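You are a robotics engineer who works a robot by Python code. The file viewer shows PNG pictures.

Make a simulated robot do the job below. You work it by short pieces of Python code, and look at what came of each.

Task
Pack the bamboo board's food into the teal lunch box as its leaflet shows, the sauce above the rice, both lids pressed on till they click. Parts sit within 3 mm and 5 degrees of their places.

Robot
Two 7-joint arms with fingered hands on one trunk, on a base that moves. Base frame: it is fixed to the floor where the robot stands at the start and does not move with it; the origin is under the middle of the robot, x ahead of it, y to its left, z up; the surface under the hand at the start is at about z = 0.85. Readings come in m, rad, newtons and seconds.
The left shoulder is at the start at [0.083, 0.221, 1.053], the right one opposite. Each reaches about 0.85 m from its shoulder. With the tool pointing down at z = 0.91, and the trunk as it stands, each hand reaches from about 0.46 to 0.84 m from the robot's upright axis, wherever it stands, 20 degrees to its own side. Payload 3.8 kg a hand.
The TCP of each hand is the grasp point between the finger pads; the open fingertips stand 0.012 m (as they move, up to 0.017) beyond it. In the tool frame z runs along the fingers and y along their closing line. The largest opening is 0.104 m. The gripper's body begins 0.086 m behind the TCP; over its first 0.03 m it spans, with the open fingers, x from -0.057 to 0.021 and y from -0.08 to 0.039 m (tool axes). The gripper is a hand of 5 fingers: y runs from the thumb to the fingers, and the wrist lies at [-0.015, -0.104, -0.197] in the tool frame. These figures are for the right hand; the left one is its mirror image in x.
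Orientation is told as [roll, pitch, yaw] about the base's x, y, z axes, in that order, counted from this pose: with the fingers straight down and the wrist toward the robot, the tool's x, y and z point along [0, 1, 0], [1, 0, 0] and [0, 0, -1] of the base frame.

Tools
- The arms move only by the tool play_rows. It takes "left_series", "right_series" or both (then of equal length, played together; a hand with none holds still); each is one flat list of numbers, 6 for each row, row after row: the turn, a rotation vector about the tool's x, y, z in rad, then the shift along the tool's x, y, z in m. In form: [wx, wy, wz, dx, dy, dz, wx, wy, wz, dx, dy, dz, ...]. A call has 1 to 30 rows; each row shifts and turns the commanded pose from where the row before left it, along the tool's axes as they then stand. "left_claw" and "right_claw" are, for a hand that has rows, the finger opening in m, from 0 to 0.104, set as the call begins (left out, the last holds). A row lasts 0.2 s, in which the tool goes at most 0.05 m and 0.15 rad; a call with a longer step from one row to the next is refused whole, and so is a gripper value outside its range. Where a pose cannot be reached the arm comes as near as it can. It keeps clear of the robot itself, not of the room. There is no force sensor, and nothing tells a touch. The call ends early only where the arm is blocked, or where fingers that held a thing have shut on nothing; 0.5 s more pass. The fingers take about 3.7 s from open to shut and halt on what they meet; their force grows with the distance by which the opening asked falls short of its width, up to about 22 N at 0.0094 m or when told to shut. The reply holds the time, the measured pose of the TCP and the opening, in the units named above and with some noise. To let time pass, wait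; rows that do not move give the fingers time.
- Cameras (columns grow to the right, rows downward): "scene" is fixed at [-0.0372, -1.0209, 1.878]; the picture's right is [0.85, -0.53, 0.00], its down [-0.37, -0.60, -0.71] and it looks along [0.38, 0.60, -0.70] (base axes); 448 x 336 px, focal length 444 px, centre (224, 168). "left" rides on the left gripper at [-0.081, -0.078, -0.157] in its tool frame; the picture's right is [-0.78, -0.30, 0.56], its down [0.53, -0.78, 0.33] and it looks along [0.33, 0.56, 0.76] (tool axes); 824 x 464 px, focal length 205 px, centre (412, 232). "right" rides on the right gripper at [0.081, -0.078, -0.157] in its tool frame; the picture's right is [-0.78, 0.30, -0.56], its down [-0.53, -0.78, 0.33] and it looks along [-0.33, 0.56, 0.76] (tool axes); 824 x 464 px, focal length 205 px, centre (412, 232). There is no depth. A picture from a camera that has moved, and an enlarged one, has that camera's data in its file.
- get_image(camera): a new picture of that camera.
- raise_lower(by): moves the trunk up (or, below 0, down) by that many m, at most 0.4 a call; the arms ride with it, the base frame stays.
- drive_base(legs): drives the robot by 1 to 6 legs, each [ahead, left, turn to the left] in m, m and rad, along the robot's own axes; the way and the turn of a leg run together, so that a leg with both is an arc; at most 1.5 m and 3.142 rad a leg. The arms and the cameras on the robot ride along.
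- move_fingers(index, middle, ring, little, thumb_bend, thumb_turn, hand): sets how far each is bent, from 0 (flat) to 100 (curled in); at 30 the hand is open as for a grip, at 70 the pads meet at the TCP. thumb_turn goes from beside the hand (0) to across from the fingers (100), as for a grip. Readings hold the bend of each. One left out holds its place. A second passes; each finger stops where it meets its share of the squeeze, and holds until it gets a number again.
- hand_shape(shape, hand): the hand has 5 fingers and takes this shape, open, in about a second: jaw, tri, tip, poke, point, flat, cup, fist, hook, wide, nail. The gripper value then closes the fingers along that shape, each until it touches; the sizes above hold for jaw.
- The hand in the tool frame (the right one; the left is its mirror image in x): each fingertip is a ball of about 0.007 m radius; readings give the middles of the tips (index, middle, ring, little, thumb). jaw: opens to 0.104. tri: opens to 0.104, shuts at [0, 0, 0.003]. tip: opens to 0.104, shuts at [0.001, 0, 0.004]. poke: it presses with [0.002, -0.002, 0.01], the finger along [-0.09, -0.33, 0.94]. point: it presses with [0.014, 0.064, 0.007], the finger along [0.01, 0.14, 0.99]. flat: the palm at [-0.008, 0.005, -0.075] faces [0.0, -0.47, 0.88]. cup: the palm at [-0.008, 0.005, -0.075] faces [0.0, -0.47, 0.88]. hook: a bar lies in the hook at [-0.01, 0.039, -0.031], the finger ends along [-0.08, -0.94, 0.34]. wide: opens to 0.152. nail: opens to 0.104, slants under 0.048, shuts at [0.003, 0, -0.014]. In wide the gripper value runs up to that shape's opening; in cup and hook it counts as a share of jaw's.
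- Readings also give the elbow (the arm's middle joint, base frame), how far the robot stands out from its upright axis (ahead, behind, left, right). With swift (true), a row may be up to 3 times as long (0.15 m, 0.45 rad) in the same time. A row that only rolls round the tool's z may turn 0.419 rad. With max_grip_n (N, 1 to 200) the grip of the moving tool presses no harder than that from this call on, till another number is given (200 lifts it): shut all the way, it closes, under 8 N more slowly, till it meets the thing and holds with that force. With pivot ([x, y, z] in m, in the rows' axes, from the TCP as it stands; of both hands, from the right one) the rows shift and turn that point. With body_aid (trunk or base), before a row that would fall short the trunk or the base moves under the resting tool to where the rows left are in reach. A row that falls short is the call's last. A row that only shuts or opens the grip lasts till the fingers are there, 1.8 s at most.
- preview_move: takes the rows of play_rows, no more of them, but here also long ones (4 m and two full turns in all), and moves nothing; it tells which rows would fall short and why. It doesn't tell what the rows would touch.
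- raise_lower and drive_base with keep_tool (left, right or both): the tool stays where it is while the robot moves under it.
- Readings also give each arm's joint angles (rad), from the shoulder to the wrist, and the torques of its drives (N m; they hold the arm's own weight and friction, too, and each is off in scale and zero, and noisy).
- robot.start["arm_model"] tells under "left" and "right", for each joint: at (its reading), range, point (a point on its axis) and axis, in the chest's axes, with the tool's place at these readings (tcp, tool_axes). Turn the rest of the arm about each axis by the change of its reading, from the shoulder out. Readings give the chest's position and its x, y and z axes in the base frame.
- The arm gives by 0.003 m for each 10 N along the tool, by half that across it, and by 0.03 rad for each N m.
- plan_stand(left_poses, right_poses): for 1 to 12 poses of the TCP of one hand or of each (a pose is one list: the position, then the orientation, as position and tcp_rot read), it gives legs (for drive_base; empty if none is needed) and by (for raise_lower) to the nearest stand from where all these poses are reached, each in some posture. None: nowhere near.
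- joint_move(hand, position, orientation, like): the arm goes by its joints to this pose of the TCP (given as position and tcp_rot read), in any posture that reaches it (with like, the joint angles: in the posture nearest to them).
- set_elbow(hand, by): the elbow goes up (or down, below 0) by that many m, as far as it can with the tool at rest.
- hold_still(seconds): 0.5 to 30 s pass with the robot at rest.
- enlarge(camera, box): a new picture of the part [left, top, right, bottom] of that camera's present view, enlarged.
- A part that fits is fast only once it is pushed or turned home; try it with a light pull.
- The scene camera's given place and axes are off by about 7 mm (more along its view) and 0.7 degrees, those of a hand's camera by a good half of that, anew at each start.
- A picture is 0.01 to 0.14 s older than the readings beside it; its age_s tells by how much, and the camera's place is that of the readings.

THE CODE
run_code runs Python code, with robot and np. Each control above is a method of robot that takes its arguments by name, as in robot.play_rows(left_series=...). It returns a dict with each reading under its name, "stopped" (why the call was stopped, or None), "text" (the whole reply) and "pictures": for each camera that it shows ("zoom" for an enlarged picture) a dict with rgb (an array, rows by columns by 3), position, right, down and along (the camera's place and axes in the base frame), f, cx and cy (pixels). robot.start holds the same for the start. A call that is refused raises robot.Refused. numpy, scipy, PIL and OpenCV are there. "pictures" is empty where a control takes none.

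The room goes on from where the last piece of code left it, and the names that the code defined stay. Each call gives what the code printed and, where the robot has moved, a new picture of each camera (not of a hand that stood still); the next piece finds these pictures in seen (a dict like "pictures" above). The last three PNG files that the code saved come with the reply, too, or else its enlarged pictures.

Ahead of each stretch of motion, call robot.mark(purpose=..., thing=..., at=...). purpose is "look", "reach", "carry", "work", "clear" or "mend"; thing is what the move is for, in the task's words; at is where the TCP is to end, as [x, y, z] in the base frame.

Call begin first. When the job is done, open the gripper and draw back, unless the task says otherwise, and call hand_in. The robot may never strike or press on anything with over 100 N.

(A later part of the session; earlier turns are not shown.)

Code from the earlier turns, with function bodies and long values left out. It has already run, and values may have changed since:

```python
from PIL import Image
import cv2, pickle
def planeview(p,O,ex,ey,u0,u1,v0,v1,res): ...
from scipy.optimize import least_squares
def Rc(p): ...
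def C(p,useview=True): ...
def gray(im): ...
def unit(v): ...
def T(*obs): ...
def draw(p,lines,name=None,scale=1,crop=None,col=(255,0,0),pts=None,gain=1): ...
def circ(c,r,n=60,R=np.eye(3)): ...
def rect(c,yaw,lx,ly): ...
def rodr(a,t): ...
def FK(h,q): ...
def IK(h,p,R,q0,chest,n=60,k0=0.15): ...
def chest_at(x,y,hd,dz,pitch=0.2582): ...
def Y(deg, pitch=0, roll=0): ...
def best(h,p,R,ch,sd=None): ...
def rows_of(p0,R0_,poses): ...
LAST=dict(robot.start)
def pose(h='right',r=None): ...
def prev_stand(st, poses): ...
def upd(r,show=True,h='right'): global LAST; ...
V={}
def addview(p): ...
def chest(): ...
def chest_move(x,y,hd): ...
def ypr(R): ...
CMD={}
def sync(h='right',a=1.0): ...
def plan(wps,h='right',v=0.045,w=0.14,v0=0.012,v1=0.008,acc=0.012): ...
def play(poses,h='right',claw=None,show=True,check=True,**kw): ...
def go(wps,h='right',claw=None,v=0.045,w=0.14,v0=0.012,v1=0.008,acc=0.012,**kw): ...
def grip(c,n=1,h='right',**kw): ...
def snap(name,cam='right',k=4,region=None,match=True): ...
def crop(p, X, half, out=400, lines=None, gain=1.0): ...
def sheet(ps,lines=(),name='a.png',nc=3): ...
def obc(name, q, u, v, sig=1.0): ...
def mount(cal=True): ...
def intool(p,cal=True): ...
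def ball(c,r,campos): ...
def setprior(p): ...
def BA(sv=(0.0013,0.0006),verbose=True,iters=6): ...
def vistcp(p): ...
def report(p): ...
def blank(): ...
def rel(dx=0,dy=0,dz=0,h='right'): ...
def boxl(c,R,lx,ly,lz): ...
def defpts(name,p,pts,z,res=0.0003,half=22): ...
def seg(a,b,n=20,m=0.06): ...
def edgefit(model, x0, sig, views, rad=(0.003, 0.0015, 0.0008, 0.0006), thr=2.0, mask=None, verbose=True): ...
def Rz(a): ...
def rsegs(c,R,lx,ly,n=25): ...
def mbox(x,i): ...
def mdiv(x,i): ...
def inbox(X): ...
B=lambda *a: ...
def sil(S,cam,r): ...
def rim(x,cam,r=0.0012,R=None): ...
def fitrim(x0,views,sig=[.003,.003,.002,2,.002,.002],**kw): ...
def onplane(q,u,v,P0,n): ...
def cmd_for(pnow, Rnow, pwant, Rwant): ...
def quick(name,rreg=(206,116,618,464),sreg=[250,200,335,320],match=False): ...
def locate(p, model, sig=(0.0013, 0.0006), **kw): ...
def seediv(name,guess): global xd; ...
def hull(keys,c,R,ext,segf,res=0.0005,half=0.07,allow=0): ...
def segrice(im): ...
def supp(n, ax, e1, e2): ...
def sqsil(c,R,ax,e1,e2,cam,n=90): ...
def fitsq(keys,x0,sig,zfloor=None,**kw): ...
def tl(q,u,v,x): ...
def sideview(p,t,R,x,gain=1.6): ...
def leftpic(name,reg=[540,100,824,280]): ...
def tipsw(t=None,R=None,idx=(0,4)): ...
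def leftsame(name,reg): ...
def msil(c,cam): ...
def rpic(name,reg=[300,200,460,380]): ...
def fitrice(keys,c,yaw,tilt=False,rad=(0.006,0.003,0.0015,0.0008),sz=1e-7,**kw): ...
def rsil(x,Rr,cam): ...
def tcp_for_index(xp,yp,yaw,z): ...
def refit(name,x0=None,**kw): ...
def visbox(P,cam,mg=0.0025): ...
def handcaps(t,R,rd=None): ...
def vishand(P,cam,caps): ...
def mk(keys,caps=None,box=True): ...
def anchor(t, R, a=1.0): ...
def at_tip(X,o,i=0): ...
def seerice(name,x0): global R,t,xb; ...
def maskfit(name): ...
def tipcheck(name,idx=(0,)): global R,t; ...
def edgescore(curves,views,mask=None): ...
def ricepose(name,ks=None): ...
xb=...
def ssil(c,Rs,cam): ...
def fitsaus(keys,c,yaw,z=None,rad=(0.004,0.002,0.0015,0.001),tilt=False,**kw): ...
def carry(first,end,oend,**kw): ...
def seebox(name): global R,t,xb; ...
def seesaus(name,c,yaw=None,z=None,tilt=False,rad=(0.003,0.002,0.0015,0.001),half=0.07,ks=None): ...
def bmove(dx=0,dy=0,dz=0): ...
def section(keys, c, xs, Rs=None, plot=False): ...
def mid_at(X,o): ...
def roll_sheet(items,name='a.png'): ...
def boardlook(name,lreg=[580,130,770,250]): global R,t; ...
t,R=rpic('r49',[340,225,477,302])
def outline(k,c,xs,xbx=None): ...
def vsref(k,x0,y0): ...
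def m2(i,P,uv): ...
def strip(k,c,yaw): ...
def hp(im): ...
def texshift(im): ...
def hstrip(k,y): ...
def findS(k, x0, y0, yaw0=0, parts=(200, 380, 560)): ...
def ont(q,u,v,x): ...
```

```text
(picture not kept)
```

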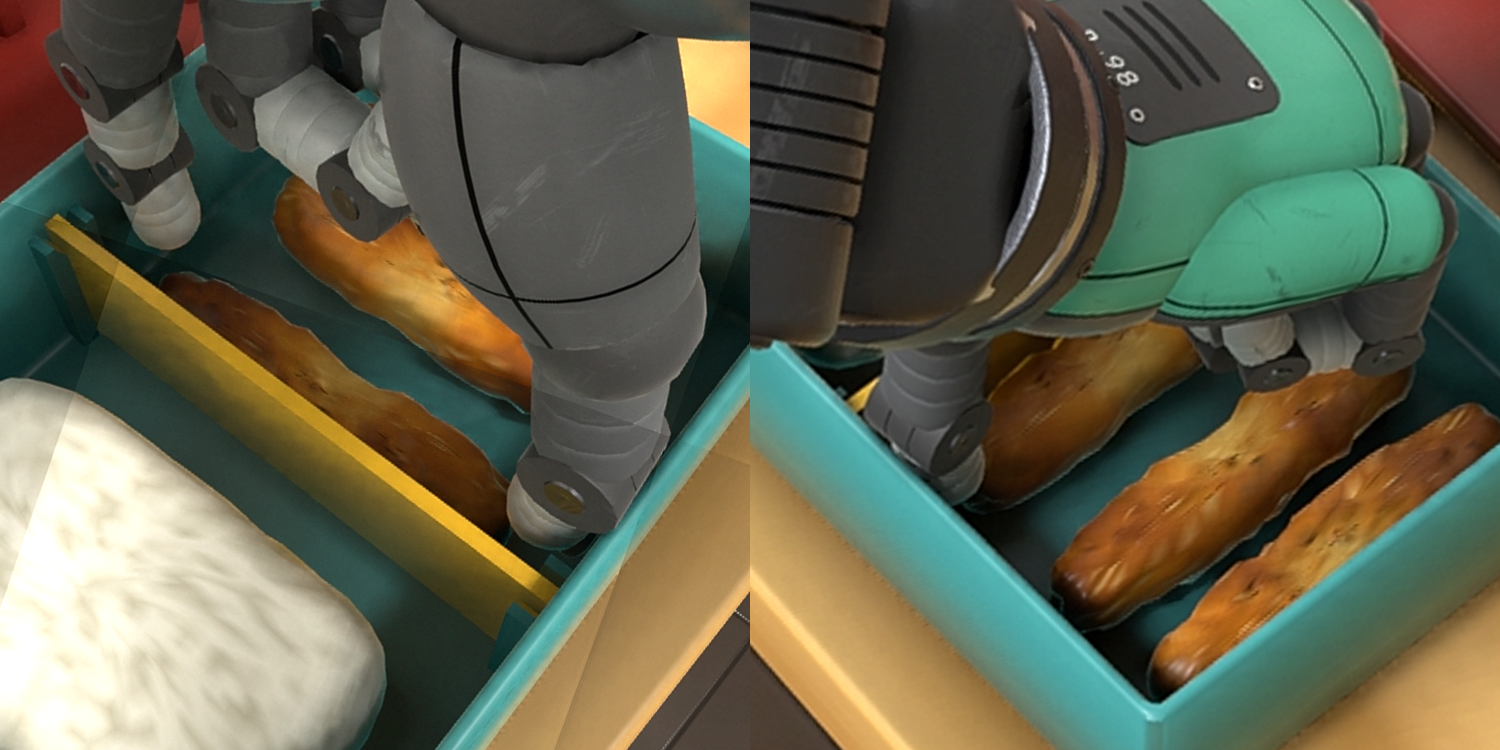

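```python
ims=[]
for k in ['r76','s76']:
    im=planeview(C(V[k]),B(0,0,-0.030),Rz(xb[3])[:,0],-Rz(xb[3])[:,1],-0.065,0.065,-0.005,0.085,0.000125)
    im=np.clip(im*2.0,0,255).astype(np.uint8)[:720,:1040].copy()
    for xx in range(-60,61,10): cv2.line(im,((xx+65)*8,0),((xx+65)*8,720),(255,255,0) if xx==0 else (160,200,200),1)
    for yy in range(0,81,10): cv2.line(im,(0,(yy+5)*8),(1040,(yy+5)*8),(255,255,0) if yy==0 else (160,200,200),1)
    ims.append(im); print(k,inbox(C(V[k])['position']))
sheet(ims,nc=1)
```

```text
r76 [-0.0703  0.0587  0.1518]
s76 [-0.4283 -0.4998  0.9765]
at 238 s; pictures: a.png
```

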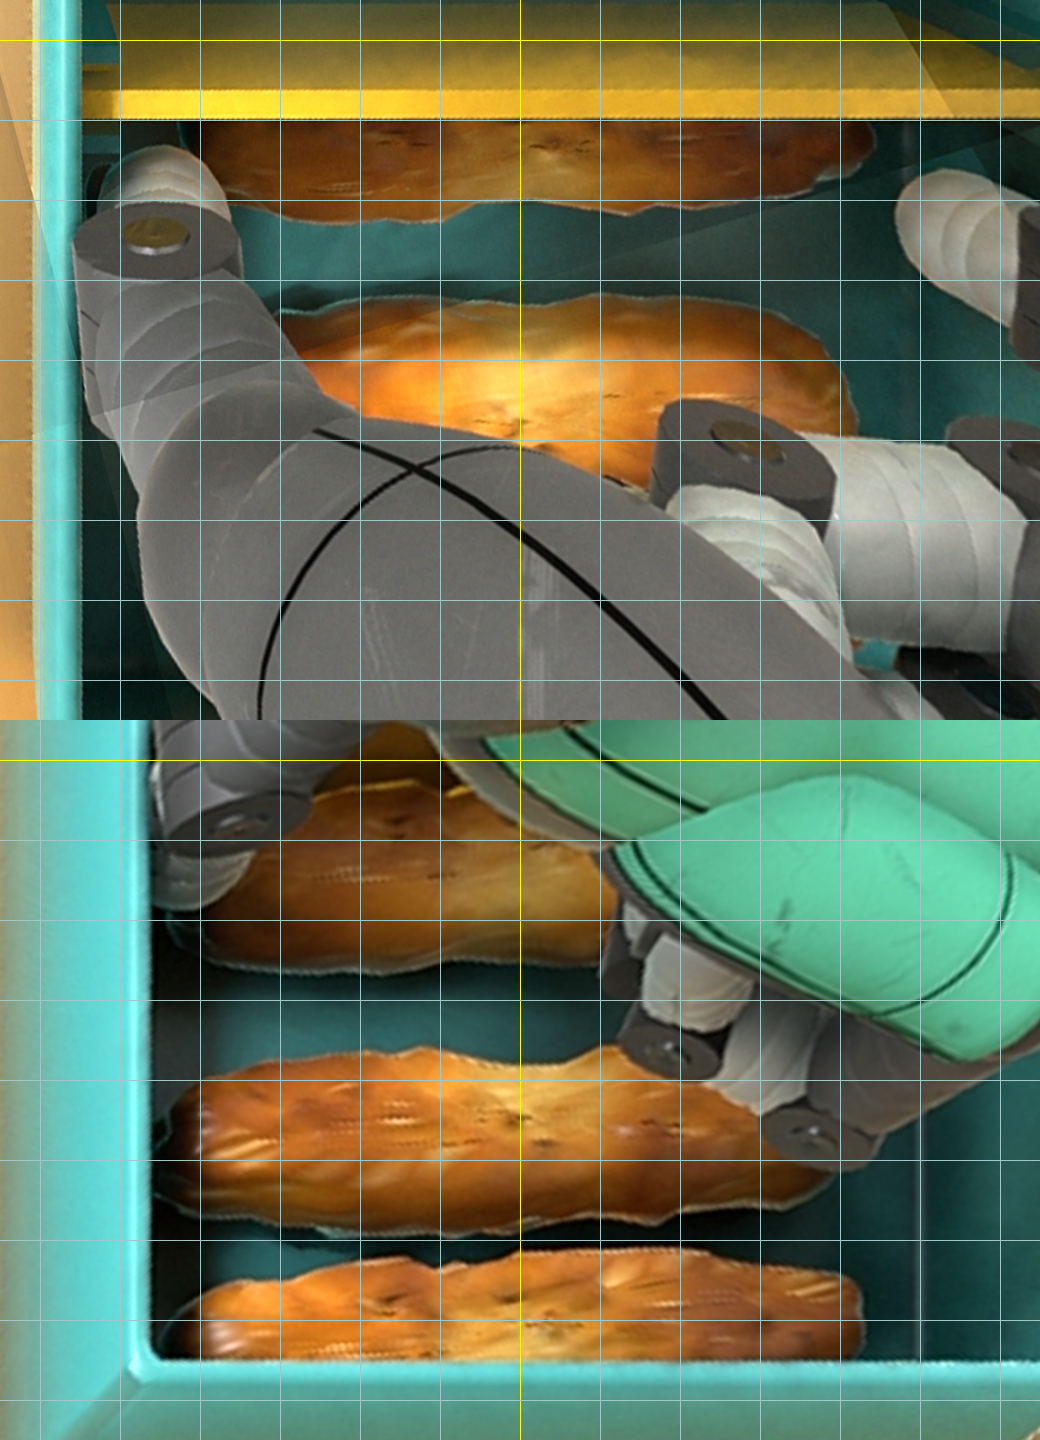

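```python
upd(robot.move_fingers(index=47,hand='right')); print(LAST['right_bend'],LAST['right_fingertips'])
oQ=(xb[3]+0.3,-1.5,9)
fi=np.array(LAST['right_fingertips'][0])
print('check pitch sign',(Y(*oQ)@(fi-[-0.001,-0.058,0.001])*1000).round(1))
if (Y(*oQ)@[0,1,0])[2]<0: oQ=(oQ[0],1.5,9)
go([at_tip(B(0.0478,-0.0125,-0.0165),oQ,0)],v=0.004,w=0.05)
upd(robot.move_fingers(thumb_bend=32,hand='right')); print(LAST['right_bend'],LAST['right_fingertips'])
seebox('77')
sheet([crop(V[k],B(-0.005,-0.02,-0.025),0.07,750,gain=1.6)['rgb'] for k in ['r77','s77']])
findS('s77',0.001,-0.013)
```

```text
t 238.9 stopped: None | pos [0.4462, -0.5842, 0.8828] rpy [ 3.9 -0.2 -9.2] w 0.0689
   q [-0.737, 0.635, 1.461, 1.094, 1.412, -1.253, -0.939] tau [-6.56, 8.45, 4.67, 2.45, 0.68, 0.4, 0.0] elbow [0.1895, -0.2987, 1.0869] base [0.1683, 0.1385, 0.346] chest [0.1545, 0.1321, 1.2432]
[47.0, 93.0, 95.0, 96.0, 41.0, 100.0] [[0.0062, 0.0372, 0.0042], [-0.0087, -0.004, -0.0464], [-0.0248, -0.0072, -0.0553], [-0.038, -0.0085, -0.0618], [-0.0012, -0.0469, 0.0029]]
check pitch sign [95.5 -2.2  0.5]
t 240.0 stopped: None | pos [0.4541, -0.5865, 0.881] rpy [ 9.1 -1.5 -6.1] w 0.0683
   q [-0.702, 0.754, 1.468, 0.871, 1.484, -1.339, -1.056] tau [-4.9, 9.77, 3.72, 2.56, 0.79, 0.43, -0.04] elbow [0.2223, -0.3117, 1.0993] base [0.1682, 0.1386, 0.346] chest [0.1544, 0.1321, 1.2432]
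   rows 3 meas-cmd mm [-1.5 -0.8 -0.4] deg [-0.16 -0.05  0.05]
t 241.3 stopped: None | pos [0.4542, -0.5865, 0.8809] rpy [ 9.1 -1.4 -6.2] w 0.0751
   q [-0.702, 0.754, 1.466, 0.873, 1.484, -1.339, -1.056] tau [-6.28, 9.02, 3.93, 2.59, 0.79, 0.2, -0.03] elbow [0.2223, -0.3117, 1.0993] base [0.1682, 0.1386, 0.346] chest [0.1544, 0.1321, 1.2432]
[47.0, 93.0, 95.0, 96.0, 34.0, 100.0] [[0.0067, 0.0372, 0.0043], [-0.0087, -0.004, -0.0464], [-0.0248, -0.0072, -0.0553], [-0.038, -0.0085, -0.0618], [-0.0047, -0.0529, 0.0029]]
[ 0.4482 -0.5657  0.8957 -5.5959]
seen tcp [ 0.4518 -0.5851  0.8825] [-6.13 -1.39  9.06] | minus cmd [-3.8  0.6  1.1] [-0.22  0.11  0.06]
tips [array([ 42.8, -12. , -15.5]), array([-47.3, -22.7, -18.1])]
s77 markings say (x, y, match): [(1.3, -9.6, 0.36), (7.0, -11.4, 0.52), (-2.1, -16.9, 0.28)]
at 241 s; pictures: scene, right, z.png, a.png
```

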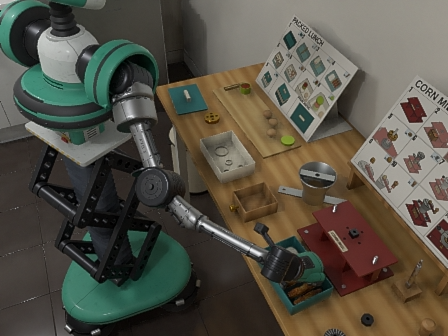

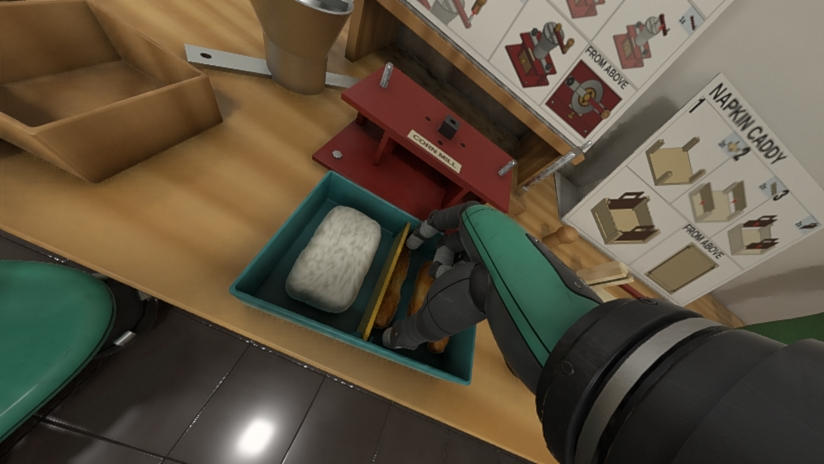

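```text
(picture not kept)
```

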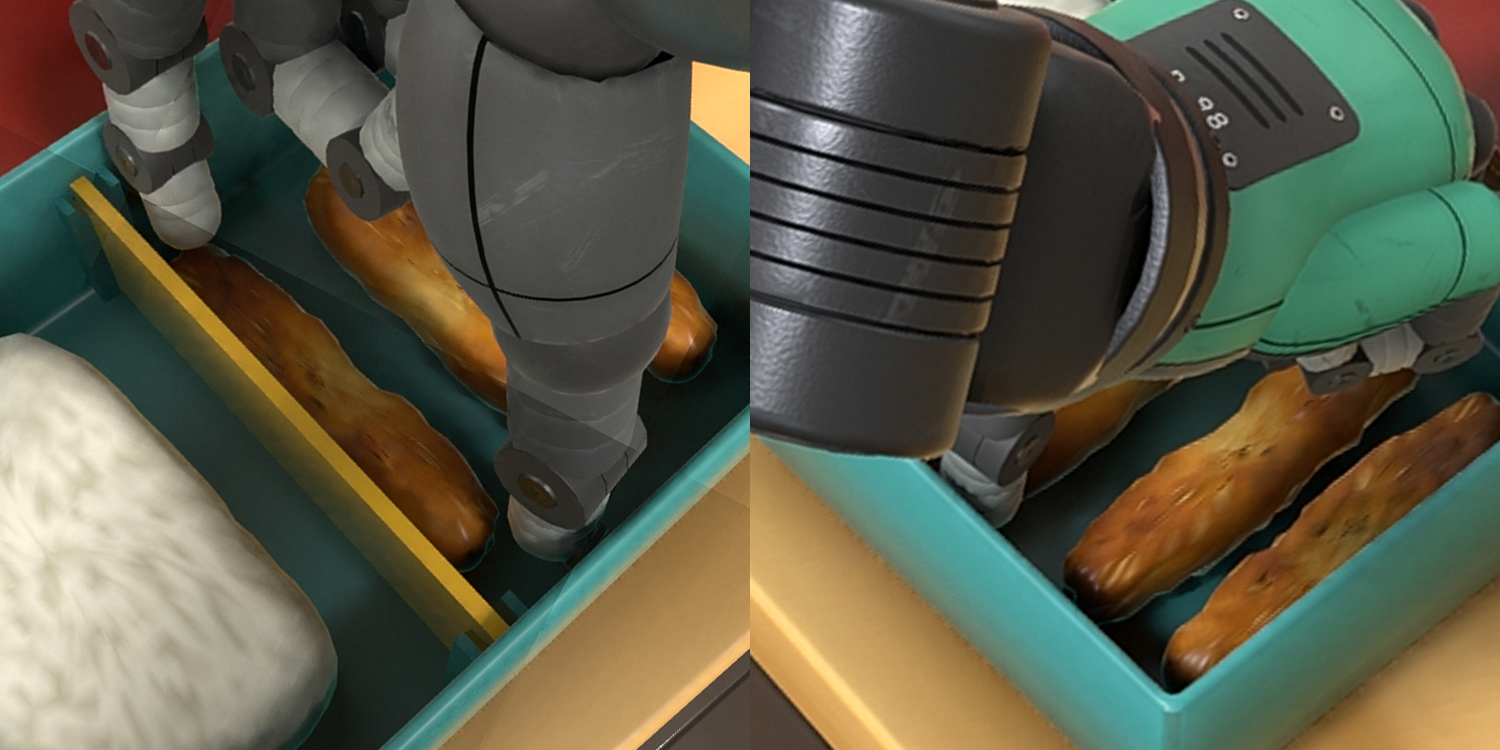

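```python
def ballsil(c,cam,r=0.007):
    a=unit(c-cam); u=unit(np.cross(a,[0,0,1.])); v=np.cross(a,u); th=np.linspace(0,2*np.pi,40)
    return c+r*(np.cos(th)[:,None]*u+np.sin(th)[:,None]*v)
T=tipsw(t,R); ims=[]
for k in ['r77','s77']:
    for c in T:
        q=crop(V[k],c+[0,0,0.004],0.028,500,gain=2.0); ims.append(draw(q,[[ballsil(c,q['position'])],rim(xb,q['position'])]))
sheet(ims,nc=2)
```

```text
at 241 s; pictures: a.png
```

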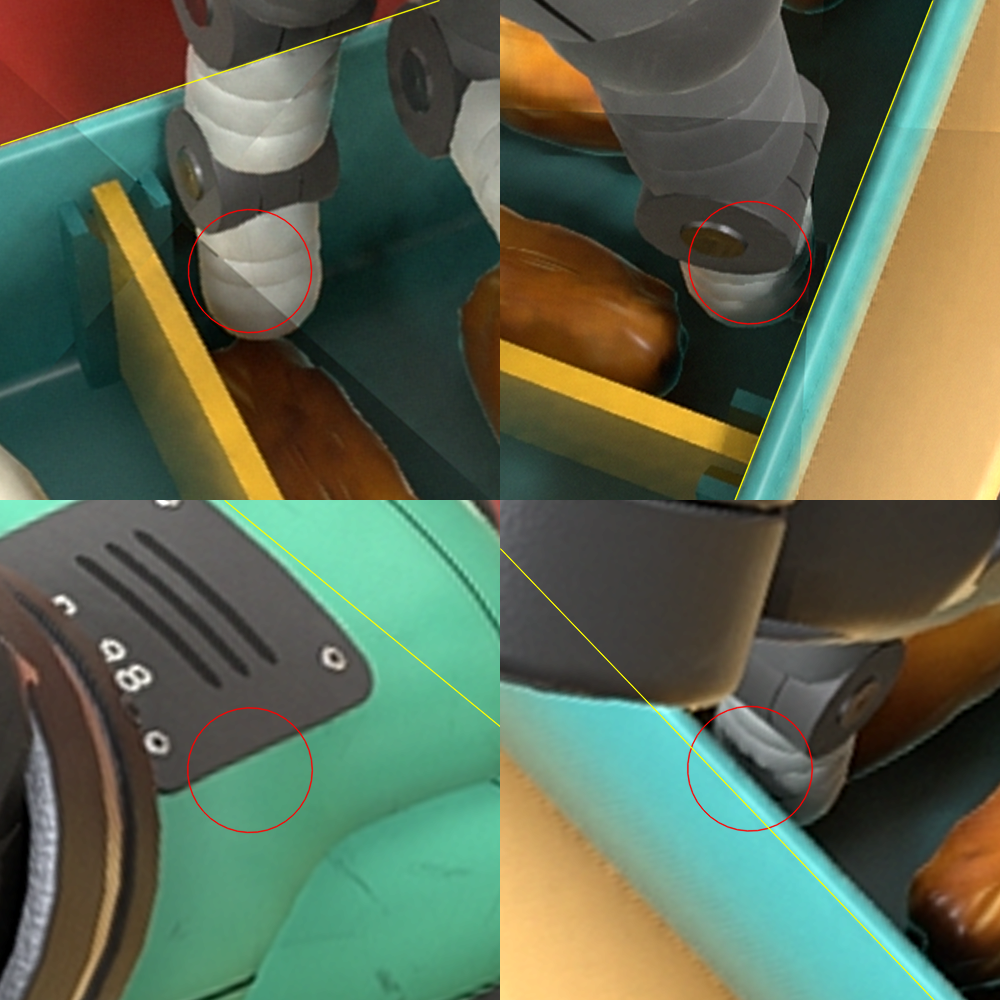

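```python
x0=xb.copy(); x0[:2]+=(Rz(xb[3])@[0.0026,0,0])[:2]
xb=refit('s77',x0,rad=(0.0012,0.001,0.001),verbose=False); print(xb)
t,R=locate(V['r77'],lambda o: rim(xb,o),verbose=False); print('tips',[(inbox(a)*1000).round(1) for a in tipsw(t,R)])
def planv(ks,z=-0.0335,y1=0.04):
    ims=[]
    for k in ks:
        H=int((y1+0.005)*10000)
        im=planeview(C(V[k]),B(0,0,z),Rz(xb[3])[:,0],-Rz(xb[3])[:,1],-0.065,0.065,-0.005,y1,0.0001)
        im=np.clip(im*2.0,0,255).astype(np.uint8)[:H-2,:1300].copy()
        for xx in range(-60,61,10): cv2.line(im,((xx+65)*10,0),((xx+65)*10,H),(255,255,0) if xx==0 else (160,200,200),1)
        for yy in range(0,81,10): cv2.line(im,(0,(yy+5)*10),(1300,(yy+5)*10),(255,255,0) if yy==0 else (160,200,200),1)
        ims.append(im); print(k,inbox(C(V[k])['position']))
    return ims
sheet(planv(['r77']),nc=1,name='b.png')
sheet([draw(q,[rim(xb,q['position'])]) for q in [crop(V[k],B(0,0,0),0.11,750,gain=1.5) for k in ['r77','s77']]])
findS('s77',0.001,-0.071); findS('r77',0.001,-0.013)
```

```text
[ 0.4508 -0.5659  0.8957 -5.5663  0.1169  0.1771]
seen tcp [ 0.4544 -0.5854  0.8825] [-6.12 -1.39  9.06] | minus cmd [-1.2  0.3  1.1] [-0.21  0.11  0.06]
tips [array([ 42.8, -12.1, -15.5]), array([-47.4, -22.7, -18.1])]
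r77 [-0.0712  0.0387  0.1558]
s77 markings say (x, y, match): [(0.8, -72.5, 0.67), (0.6, -72.1, 0.91), (0.6, -71.6, 0.69)]
r77 markings say (x, y, match): [(2.5, -18.5, 0.43), (2.2, -16.6, 0.74), (2.0, -17.5, 0.56)]
at 241 s; pictures: b.png, a.png
```

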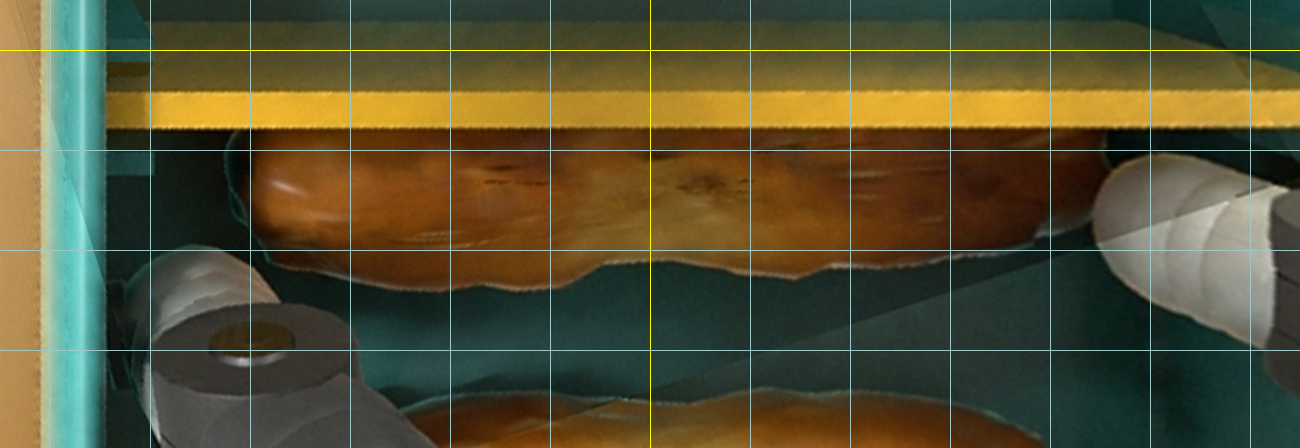

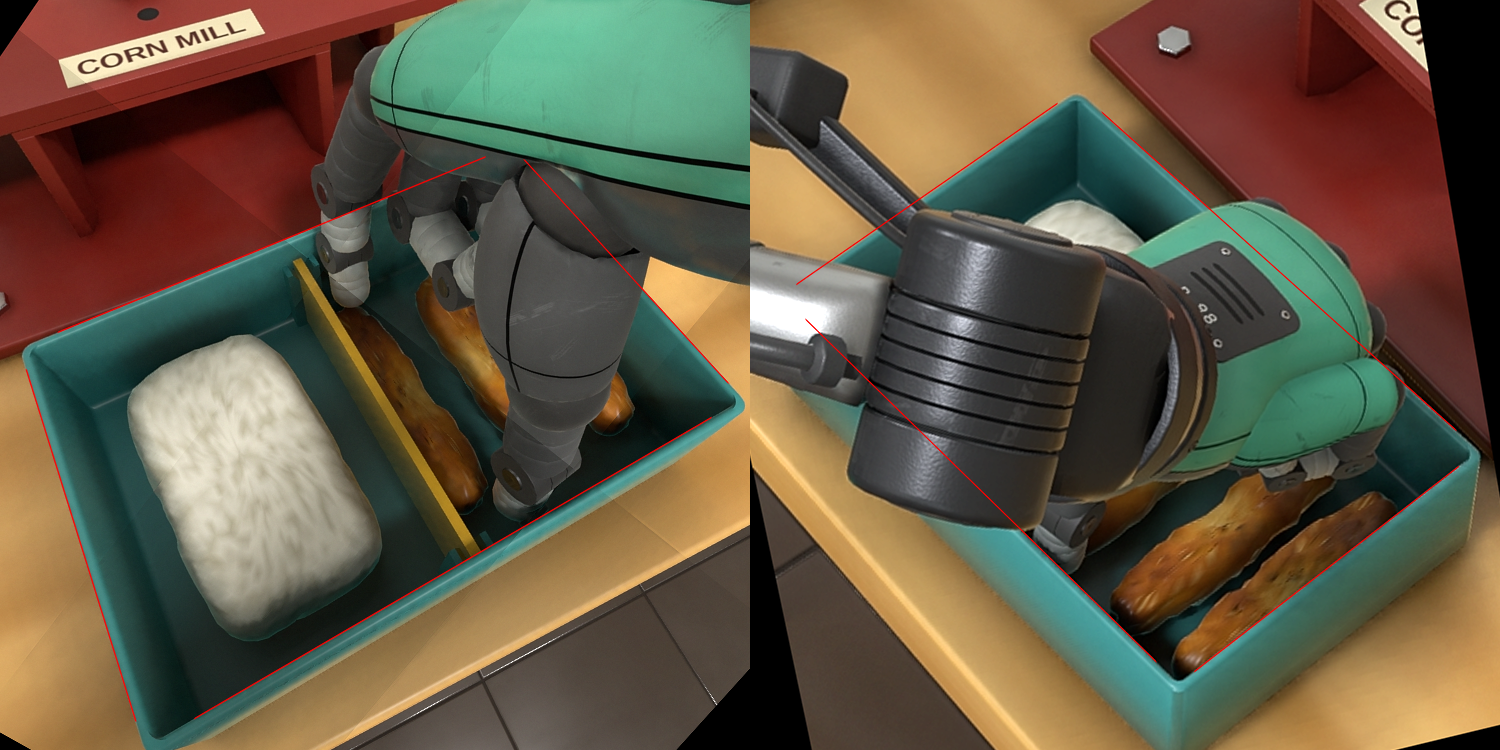

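```python
def two_at(Xi,Xt,roll,anchor_=0):
    f=np.array(LAST['right_fingertips']); d=f[0]-f[4]; D=unit(np.array(Xi)-np.array(Xt))
    so=least_squares(lambda a: unit(Y(a[0],a[1],roll)@d)-D,[xb[3],0]); o=(so.x[0],so.x[1],roll)
    print('orient',np.round(o,1),'spacing',round(np.linalg.norm(d)*1000,1),'wanted',round(np.linalg.norm(np.array(Xi)-Xt)*1000,1))
    return at_tip(Xi if anchor_==0 else Xt,o,anchor_)
def seebox(name):
    global xb,t,R
    quick(name); c=[]
    x1=refit('s'+name,verbose=False,rad=(0.0015,0.001,0.0008,0.0006)); xb=x1; print(xb[:4]); t,R=locate(V['r'+name],lambda o: rim(xb,o),verbose=False); print('tips',[(inbox(a)*1000).round(1) for a in tipsw(t,R)],'seen-read',((t-pose()[0])*1000).round(1))
def showS(n):
    sheet([crop(V[k],B(0,-0.02,-0.025),0.07,650,gain=1.6)['rgb'] for k in ['r'+n,'s'+n]])
    a=np.array(Image.open('a.png')); Image.fromarray(np.vstack([a]+planv(['r'+n,'s'+n]))).save('a.png')
off=t-CMD['right'][0]
upd(robot.move_fingers(index=56,hand='right')); print(LAST['right_bend'],LAST['right_fingertips'])
p_,o_=two_at(B(0.0315,-0.013,-0.0135),B(-0.0460,-0.0108,-0.0185),6,4)
go([(p_-off,o_)],v=0.004,w=0.05,max_grip_n=2.5)
seebox('78'); showS('78'); findS('s78',0.001,-0.013)
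```

```text
t 242.6 stopped: None | pos [0.4542, -0.5865, 0.8808] rpy [ 9.1 -1.4 -6.2] w 0.0668
   q [-0.702, 0.754, 1.466, 0.873, 1.484, -1.339, -1.056] tau [-5.81, 8.97, 3.85, 2.58, 0.75, 0.24, -0.01] elbow [0.2223, -0.3117, 1.0993] base [0.1682, 0.1386, 0.346] chest [0.1545, 0.1321, 1.2432]
[55.0, 93.0, 95.0, 96.0, 33.0, 100.0] [[0.0057, 0.0255, 0.0049], [-0.0087, -0.004, -0.0464], [-0.0248, -0.0072, -0.0553], [-0.038, -0.0085, -0.0618], [-0.0071, -0.0555, 0.002]]
orient [-16.4  -4.8   6. ] spacing 82.1 wanted 77.7
t 243.9 stopped: None | pos [0.4575, -0.5832, 0.8851] rpy [  5.8  -5.2 -16.3] w 0.0678
   q [-0.695, 0.579, 1.475, 1.159, 1.4, -1.178, -0.836] tau [-5.79, 8.3, 4.63, 2.92, 0.78, 0.49, -0.02] elbow [0.1841, -0.2877, 1.071] base [0.1682, 0.1385, 0.346] chest [0.1545, 0.1321, 1.2432]
   rows 4 meas-cmd mm [-2.4 -1.7  1.6] deg [ 0.02 -0.33 -0.16]
[ 0.4496 -0.565   0.8957 -6.1085]
seen tcp [ 0.4583 -0.5823  0.8855] [-16.21  -5.11   5.83] | minus cmd [-1.6 -0.9  2. ] [ 0.14 -0.28 -0.17]
tips [array([ 37. , -14.7, -12.2]), array([-44.7, -11.4, -18. ])] seen-read [0.8 0.9 0.4]
r78 [-0.0641  0.0645  0.15  ]
s78 [-0.4315 -0.4994  0.9765]
s78 markings say (x, y, match): [(1.6, -12.7, 0.75), (1.2, -12.1, 0.47), (-1.7, -5.4, 0.29)]
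at 244 s; pictures: scene, right, z.png, a.png
```

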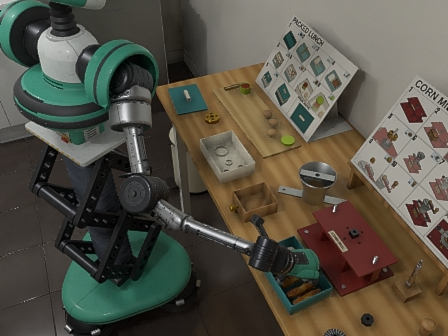

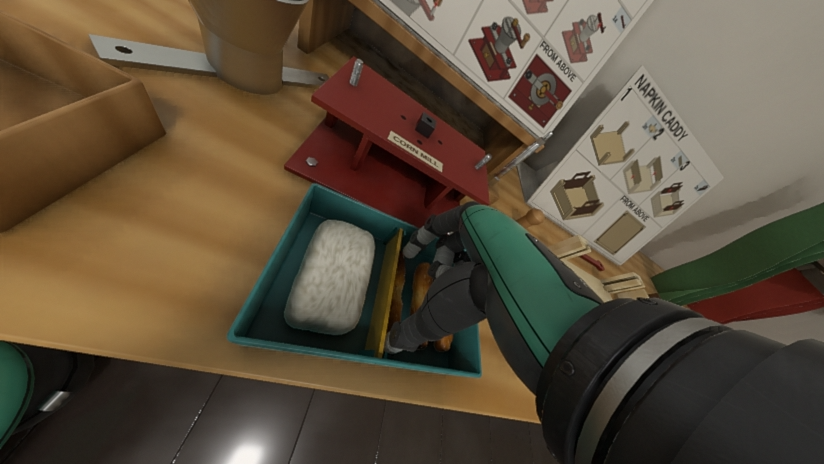

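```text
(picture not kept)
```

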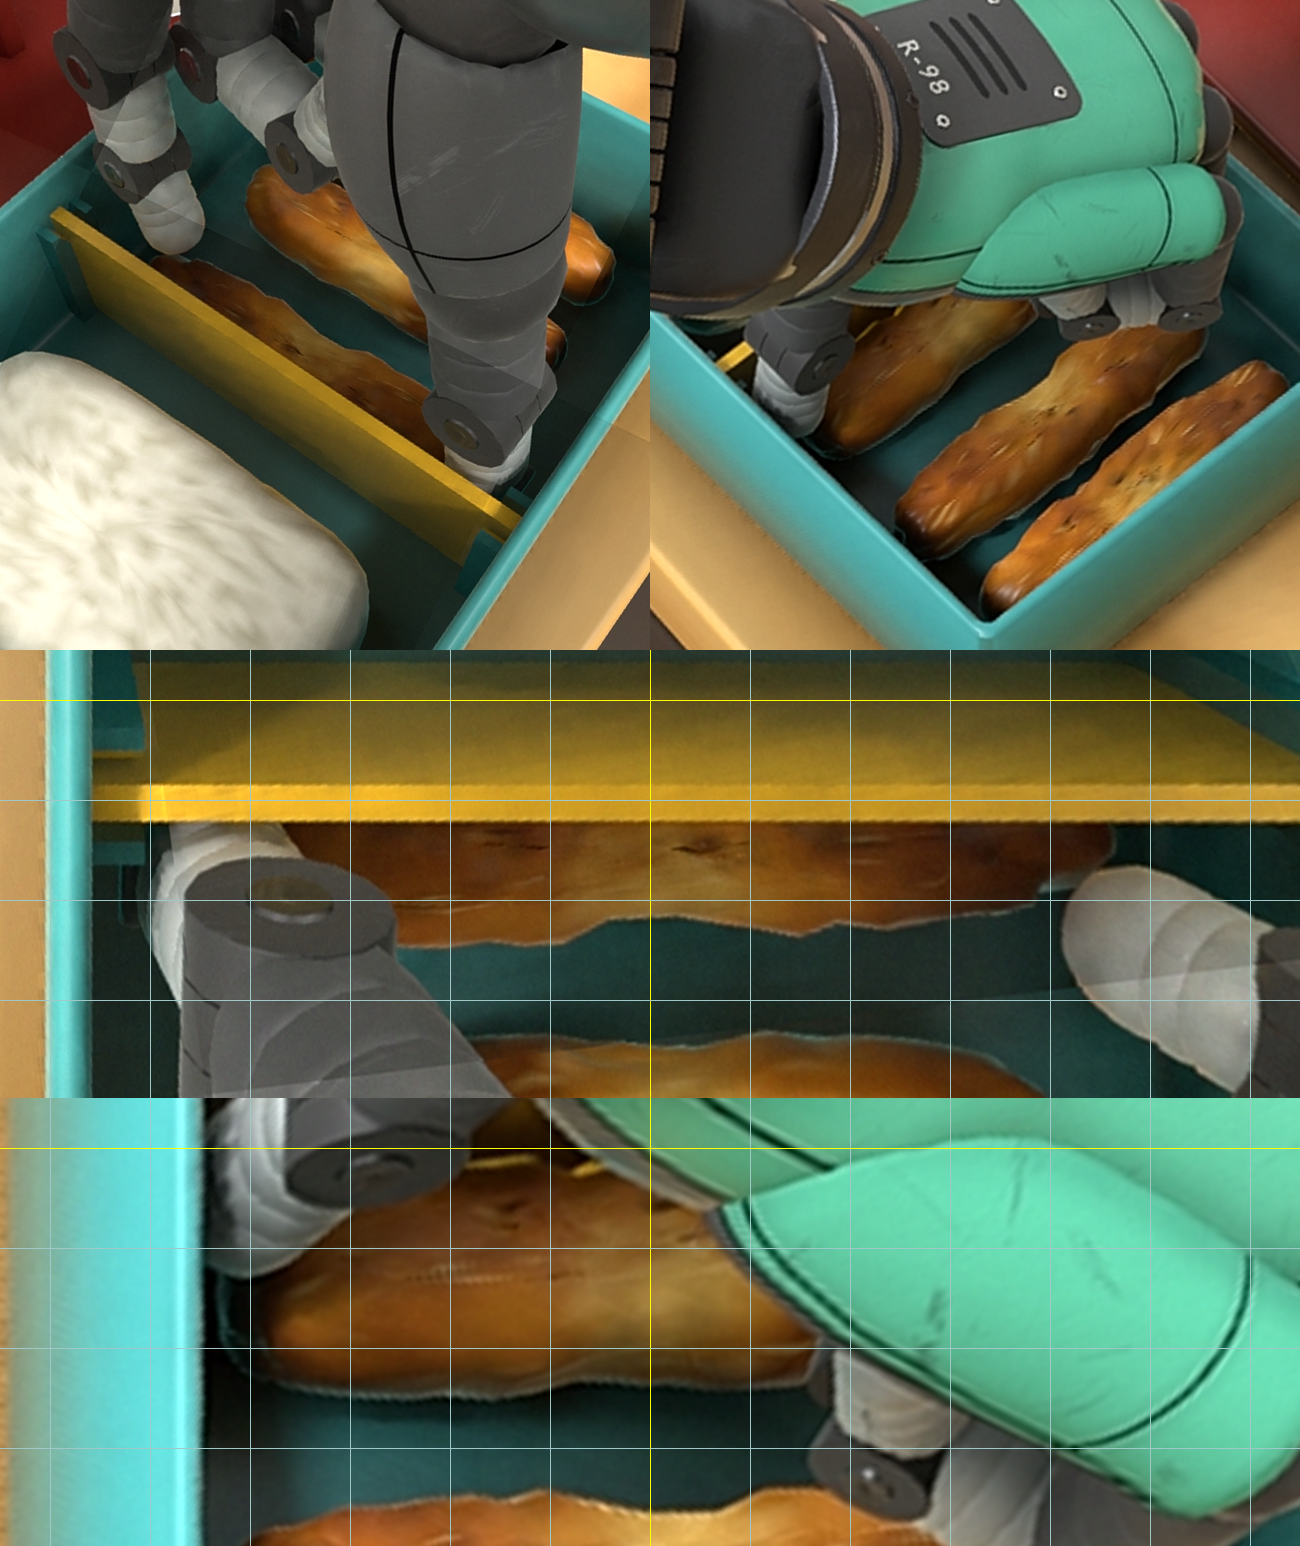

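```python
print(LAST['right_bend'],LAST['right_fingertips'])
go([(bmove(-0.0018,0.0011,-0.002),None),(bmove(-0.0018,0.0011,-0.0078),None)],v=0.003)
seebox('79'); showS('79'); findS('s79',0.001,-0.013);print(LAST['right_bend'],LAST['right_fingertips'])
```

```text
[55.0, 93.0, 95.0, 96.0, 33.0, 100.0] [[0.0057, 0.0255, 0.0049], [-0.0087, -0.004, -0.0464], [-0.0248, -0.0072, -0.0553], [-0.038, -0.0085, -0.0618], [-0.0051, -0.0557, 0.0024]]
t 245.0 stopped: None | pos [0.4582, -0.5805, 0.8781] rpy [  5.8  -5.2 -16.2] w 0.0674
   q [-0.682, 0.572, 1.466, 1.152, 1.398, -1.168, -0.848] tau [-6.75, 7.16, 3.57, 1.94, 0.1, 0.17, -0.06] elbow [0.1879, -0.2866, 1.0672] base [0.1683, 0.1386, 0.346] chest [0.1543, 0.1335, 1.2418]
   rows 3 meas-cmd mm [-0.1 -0.3  2.4] deg [ 0.19 -0.38 -0.21]
[ 0.4496 -0.565   0.8957 -6.1457]
seen tcp [ 0.4588 -0.5804  0.8787] [-16.18  -5.15   5.78] | minus cmd [ 0.6 -0.2  3. ] [ 0.17 -0.32 -0.22]
tips [array([ 36.9, -11.8, -18.3]), array([-44.3,  -9.4, -24.9])] seen-read [0.6 0.1 0.6]
r79 [-0.0639  0.0666  0.143 ]
s79 [-0.4311 -0.4997  0.9765]
s79 markings say (x, y, match): [(1.9, -12.9, 0.74), (5.6, -5.8, 0.26), (-4.7, -6.9, 0.3)]
[56.0, 93.0, 95.0, 96.0, 33.0, 100.0] [[0.0066, 0.025, 0.0042], [-0.0087, -0.004, -0.0464], [-0.0248, -0.0072, -0.0553], [-0.038, -0.0085, -0.0618], [-0.0051, -0.0557, 0.0024]]
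at 245 s; pictures: scene, right, z.png, a.png
```

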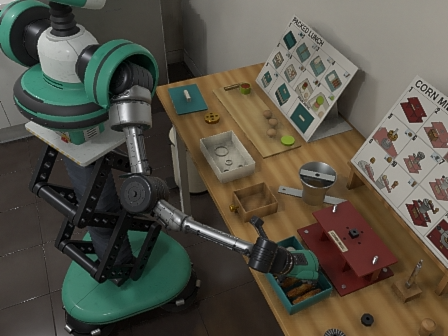

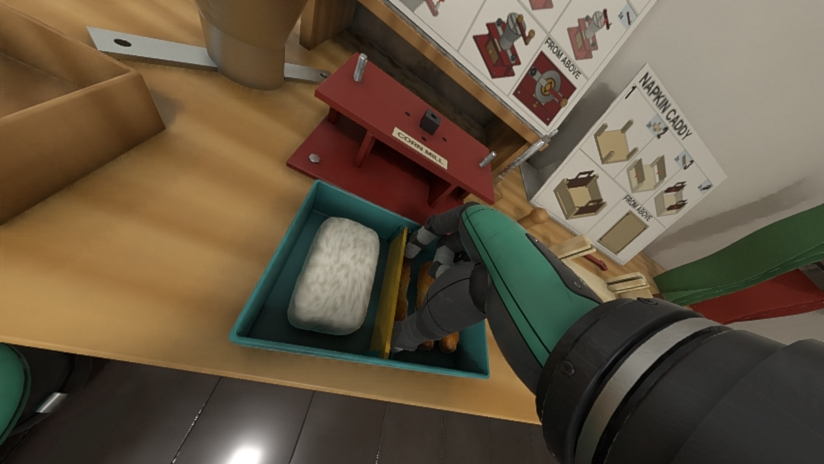

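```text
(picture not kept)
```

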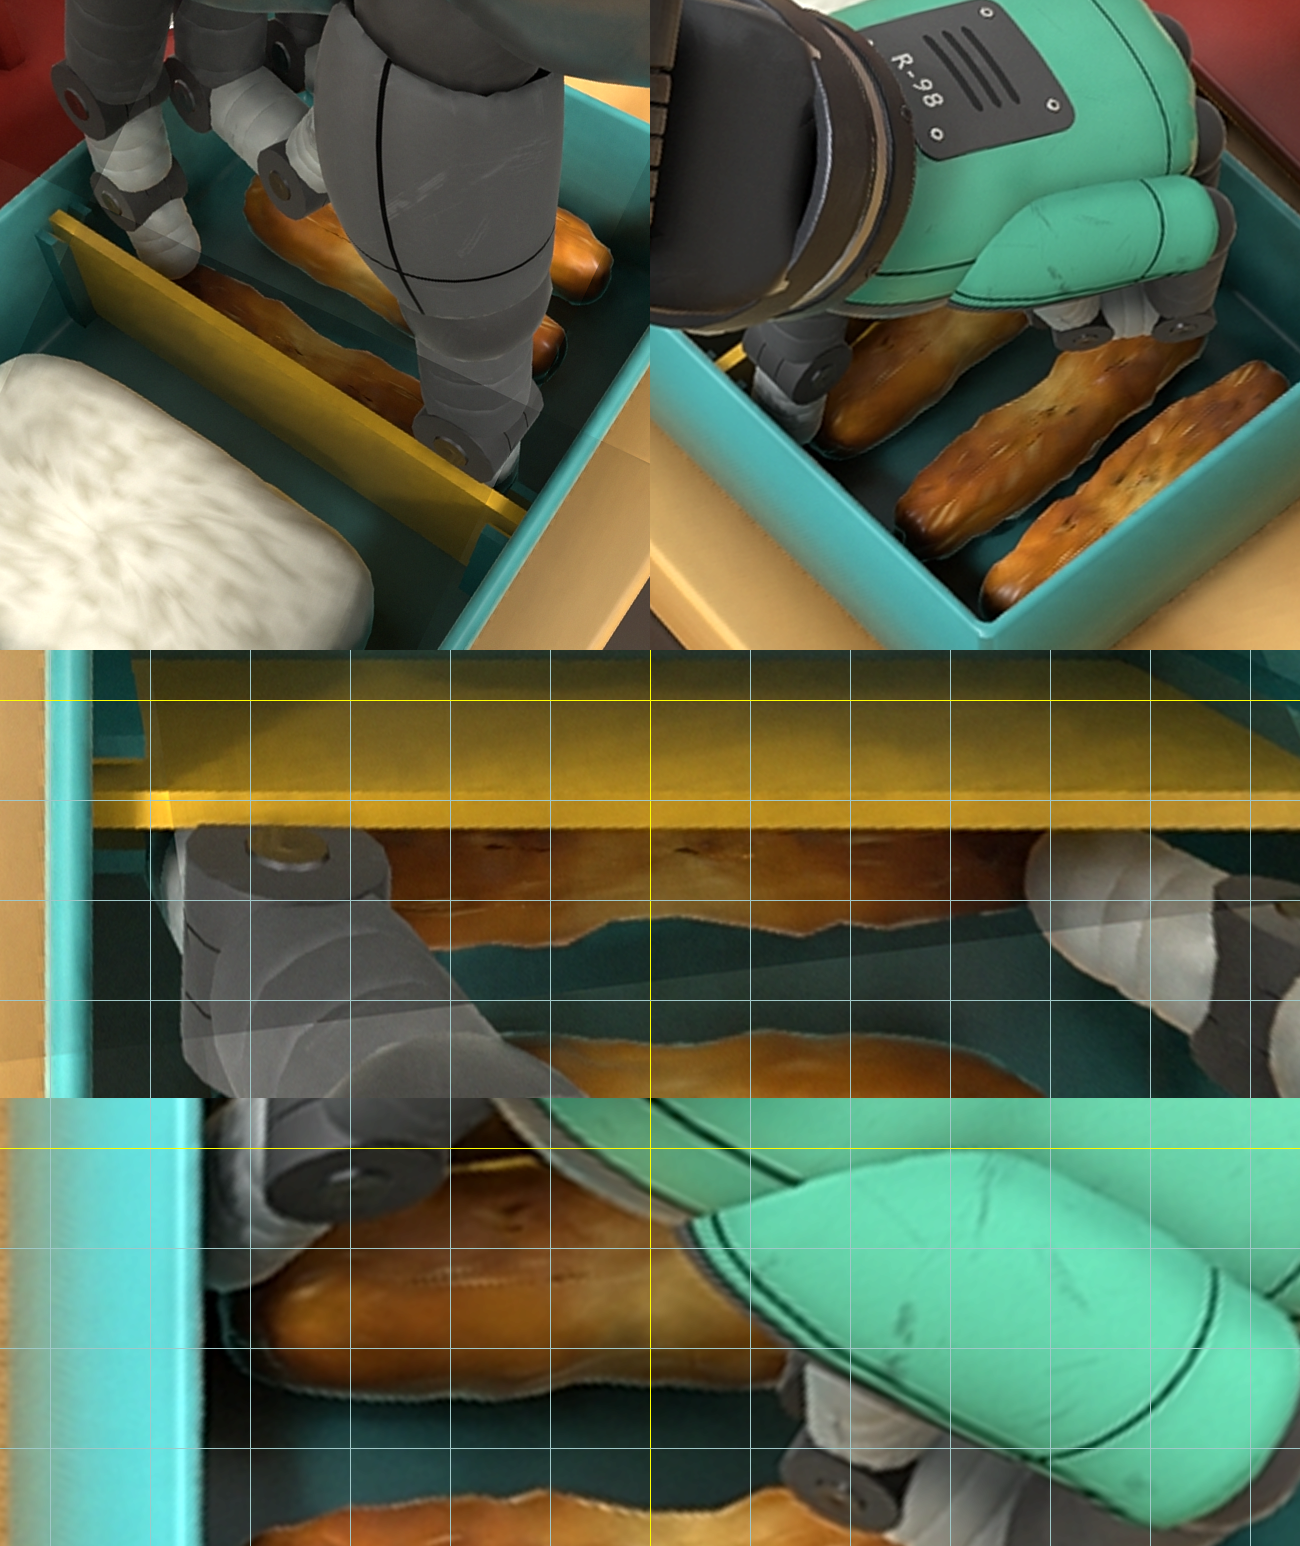

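```python
upd(robot.move_fingers(thumb_bend=34,hand='right')); print(LAST['right_bend'],LAST['right_fingertips'])
seebox('80'); showS('80'); findS('s80',0.001,-0.013)
```

```text
t 245.9 stopped: None | pos [0.4577, -0.5805, 0.878] rpy [  5.8  -5.2 -16.2] w 0.0667
   q [-0.682, 0.572, 1.466, 1.154, 1.398, -1.168, -0.85] tau [-6.24, 7.16, 3.77, 2.06, 0.28, 0.34, -0.13] elbow [0.1853, -0.2841, 1.0672] base [0.1682, 0.1386, 0.346] chest [0.1541, 0.1334, 1.2418]
[55.0, 93.0, 95.0, 96.0, 35.0, 100.0] [[0.006, 0.0259, 0.0036], [-0.0087, -0.004, -0.0464], [-0.0248, -0.0072, -0.0553], [-0.038, -0.0085, -0.0618], [-0.0045, -0.0554, 0.0023]]
[ 0.4495 -0.565   0.8957 -6.105 ]
seen tcp [ 0.4582 -0.5804  0.8786] [-16.17  -5.23   5.83] | minus cmd [-0.  -0.3  2.9] [ 0.18 -0.4  -0.17]
tips [array([ 37.1, -12.7, -17.7]), array([-44.5,  -9. , -24.9])] seen-read [0.5 0.1 0.6]
r80 [-0.0647  0.0664  0.1429]
s80 [-0.4314 -0.4994  0.9765]
s80 markings say (x, y, match): [(2.1, -13.5, 0.74), (7.0, -7.5, 0.26), (-5.0, -7.2, 0.28)]
at 246 s; pictures: scene, z.png, a.png
```

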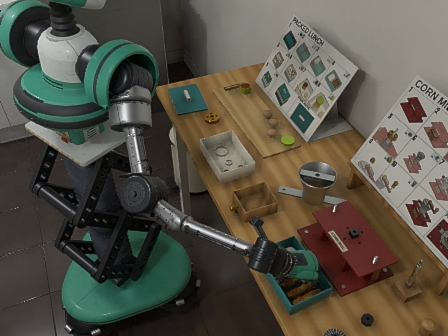

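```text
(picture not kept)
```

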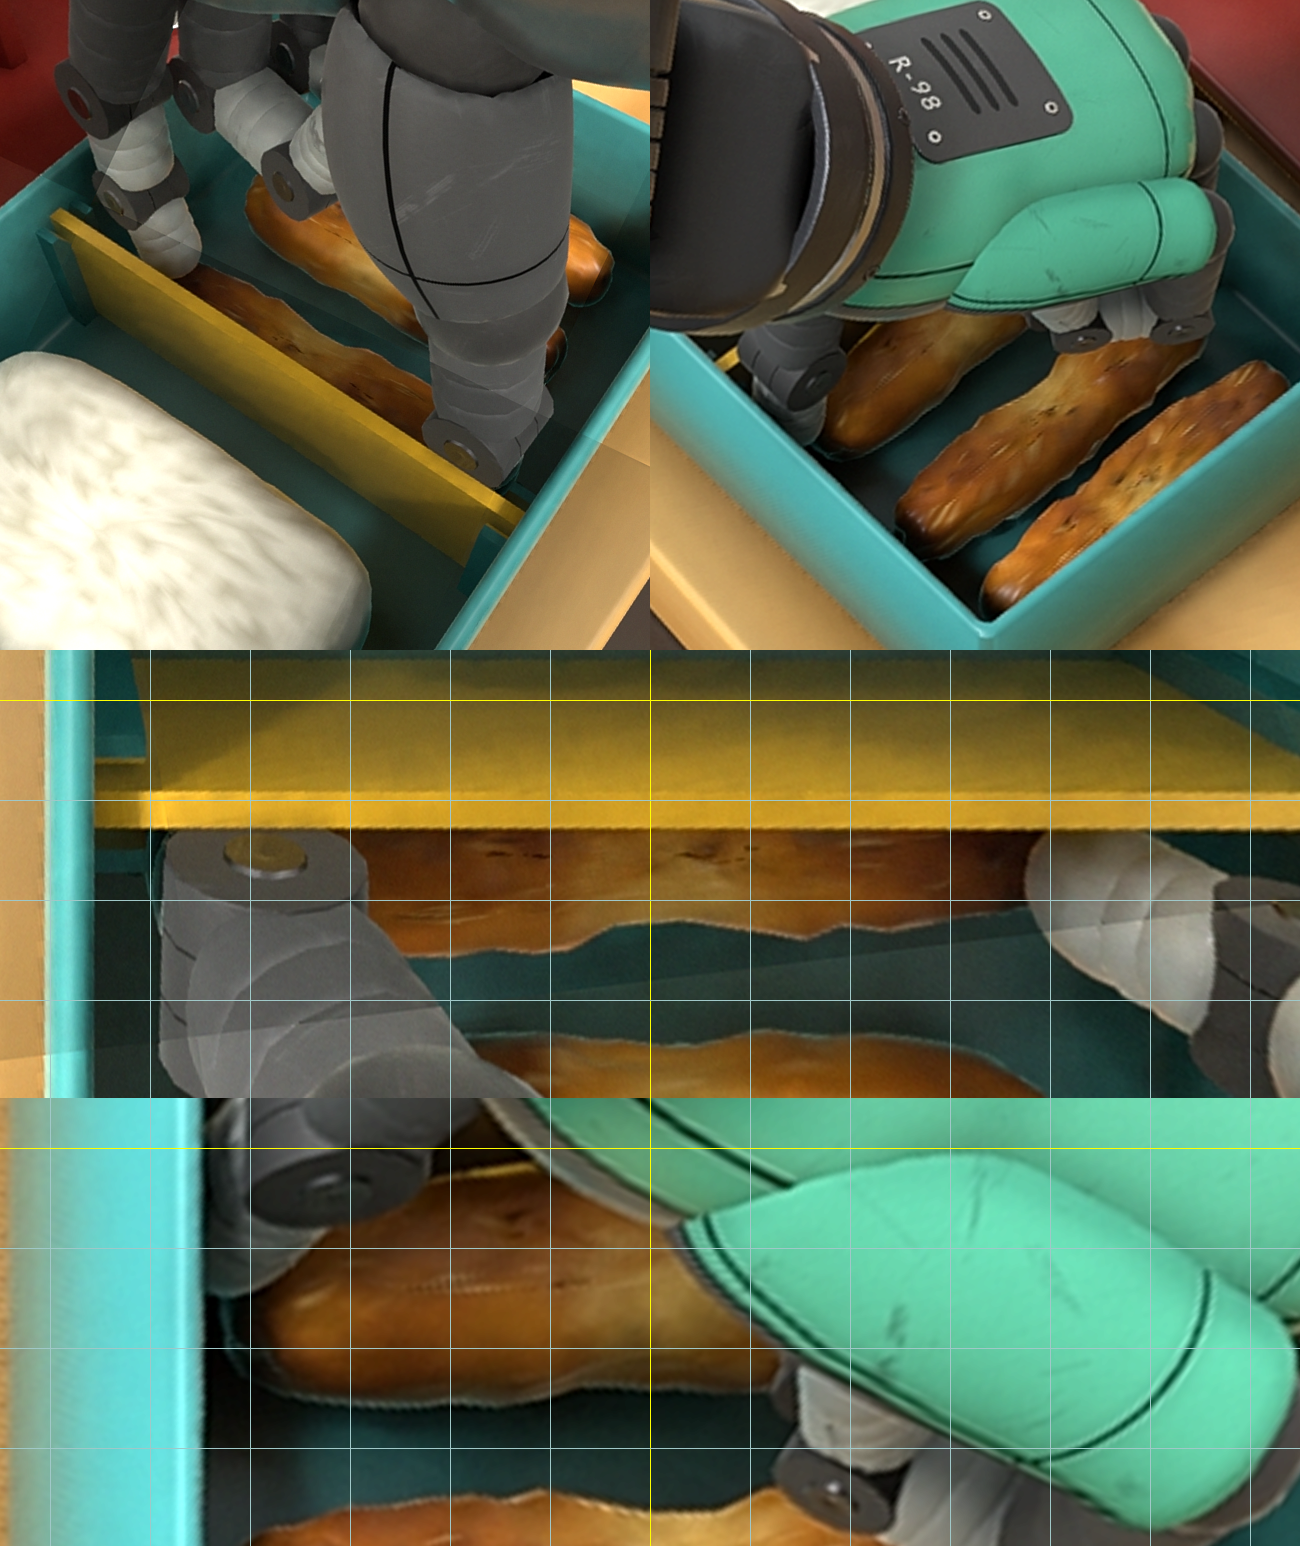

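```python
def swing(i,deg,n=3,shift=(0,0,0)):
    p0,R0=CMD['right']; pv=p0+R0@LAST['right_fingertips'][i]
    return play([(pv+Rz(deg*s)@(p0-pv)+Rz(xb[3])@np.array(shift)*s,Rz(deg*s)@R0) for s in np.linspace(0,1,n+1)[1:]])
swing(0,2.0)
seebox('81'); showS('81'); findS('s81',0.001,-0.014,3);print(LAST['right_bend'],LAST['right_fingertips'])
```

```text
t 246.8 stopped: None | pos [0.4573, -0.5794, 0.8769] rpy [  5.8  -5.3 -14.4] w 0.0675
   q [-0.681, 0.588, 1.47, 1.122, 1.415, -1.187, -0.894] tau [-5.88, 7.36, 3.39, 1.83, 0.2, 0.15, -0.11] elbow [0.1868, -0.2881, 1.0701] base [0.1683, 0.1386, 0.346] chest [0.154, 0.1336, 1.2418]
   rows 3 meas-cmd mm [-0.9  1.7  1.2] deg [-0.09 -0.5  -0.16]
[ 0.4495 -0.565   0.8957 -6.1044]
seen tcp [ 0.4577 -0.5808  0.8784] [-14.41  -5.31   5.86] | minus cmd [-0.5  0.3  2.7] [-0.06 -0.48 -0.14]
tips [array([ 37.3, -12.8, -18.3]), array([-45.1, -11.1, -25.2])] seen-read [ 0.4 -1.4  1.5]
r81 [-0.0679  0.0636  0.1426]
s81 [-0.4314 -0.4994  0.9765]
s81 markings say (x, y, match): [(1.9, -13.9, 0.79), (-5.0, -20.1, 0.22), (-3.8, -10.0, 0.29)]
[55.0, 93.0, 95.0, 96.0, 35.0, 100.0] [[0.0056, 0.0267, 0.0041], [-0.0087, -0.004, -0.0464], [-0.0248, -0.0072, -0.0553], [-0.038, -0.0085, -0.0618], [-0.0045, -0.0554, 0.0023]]
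at 247 s; pictures: scene, z.png, a.png
```

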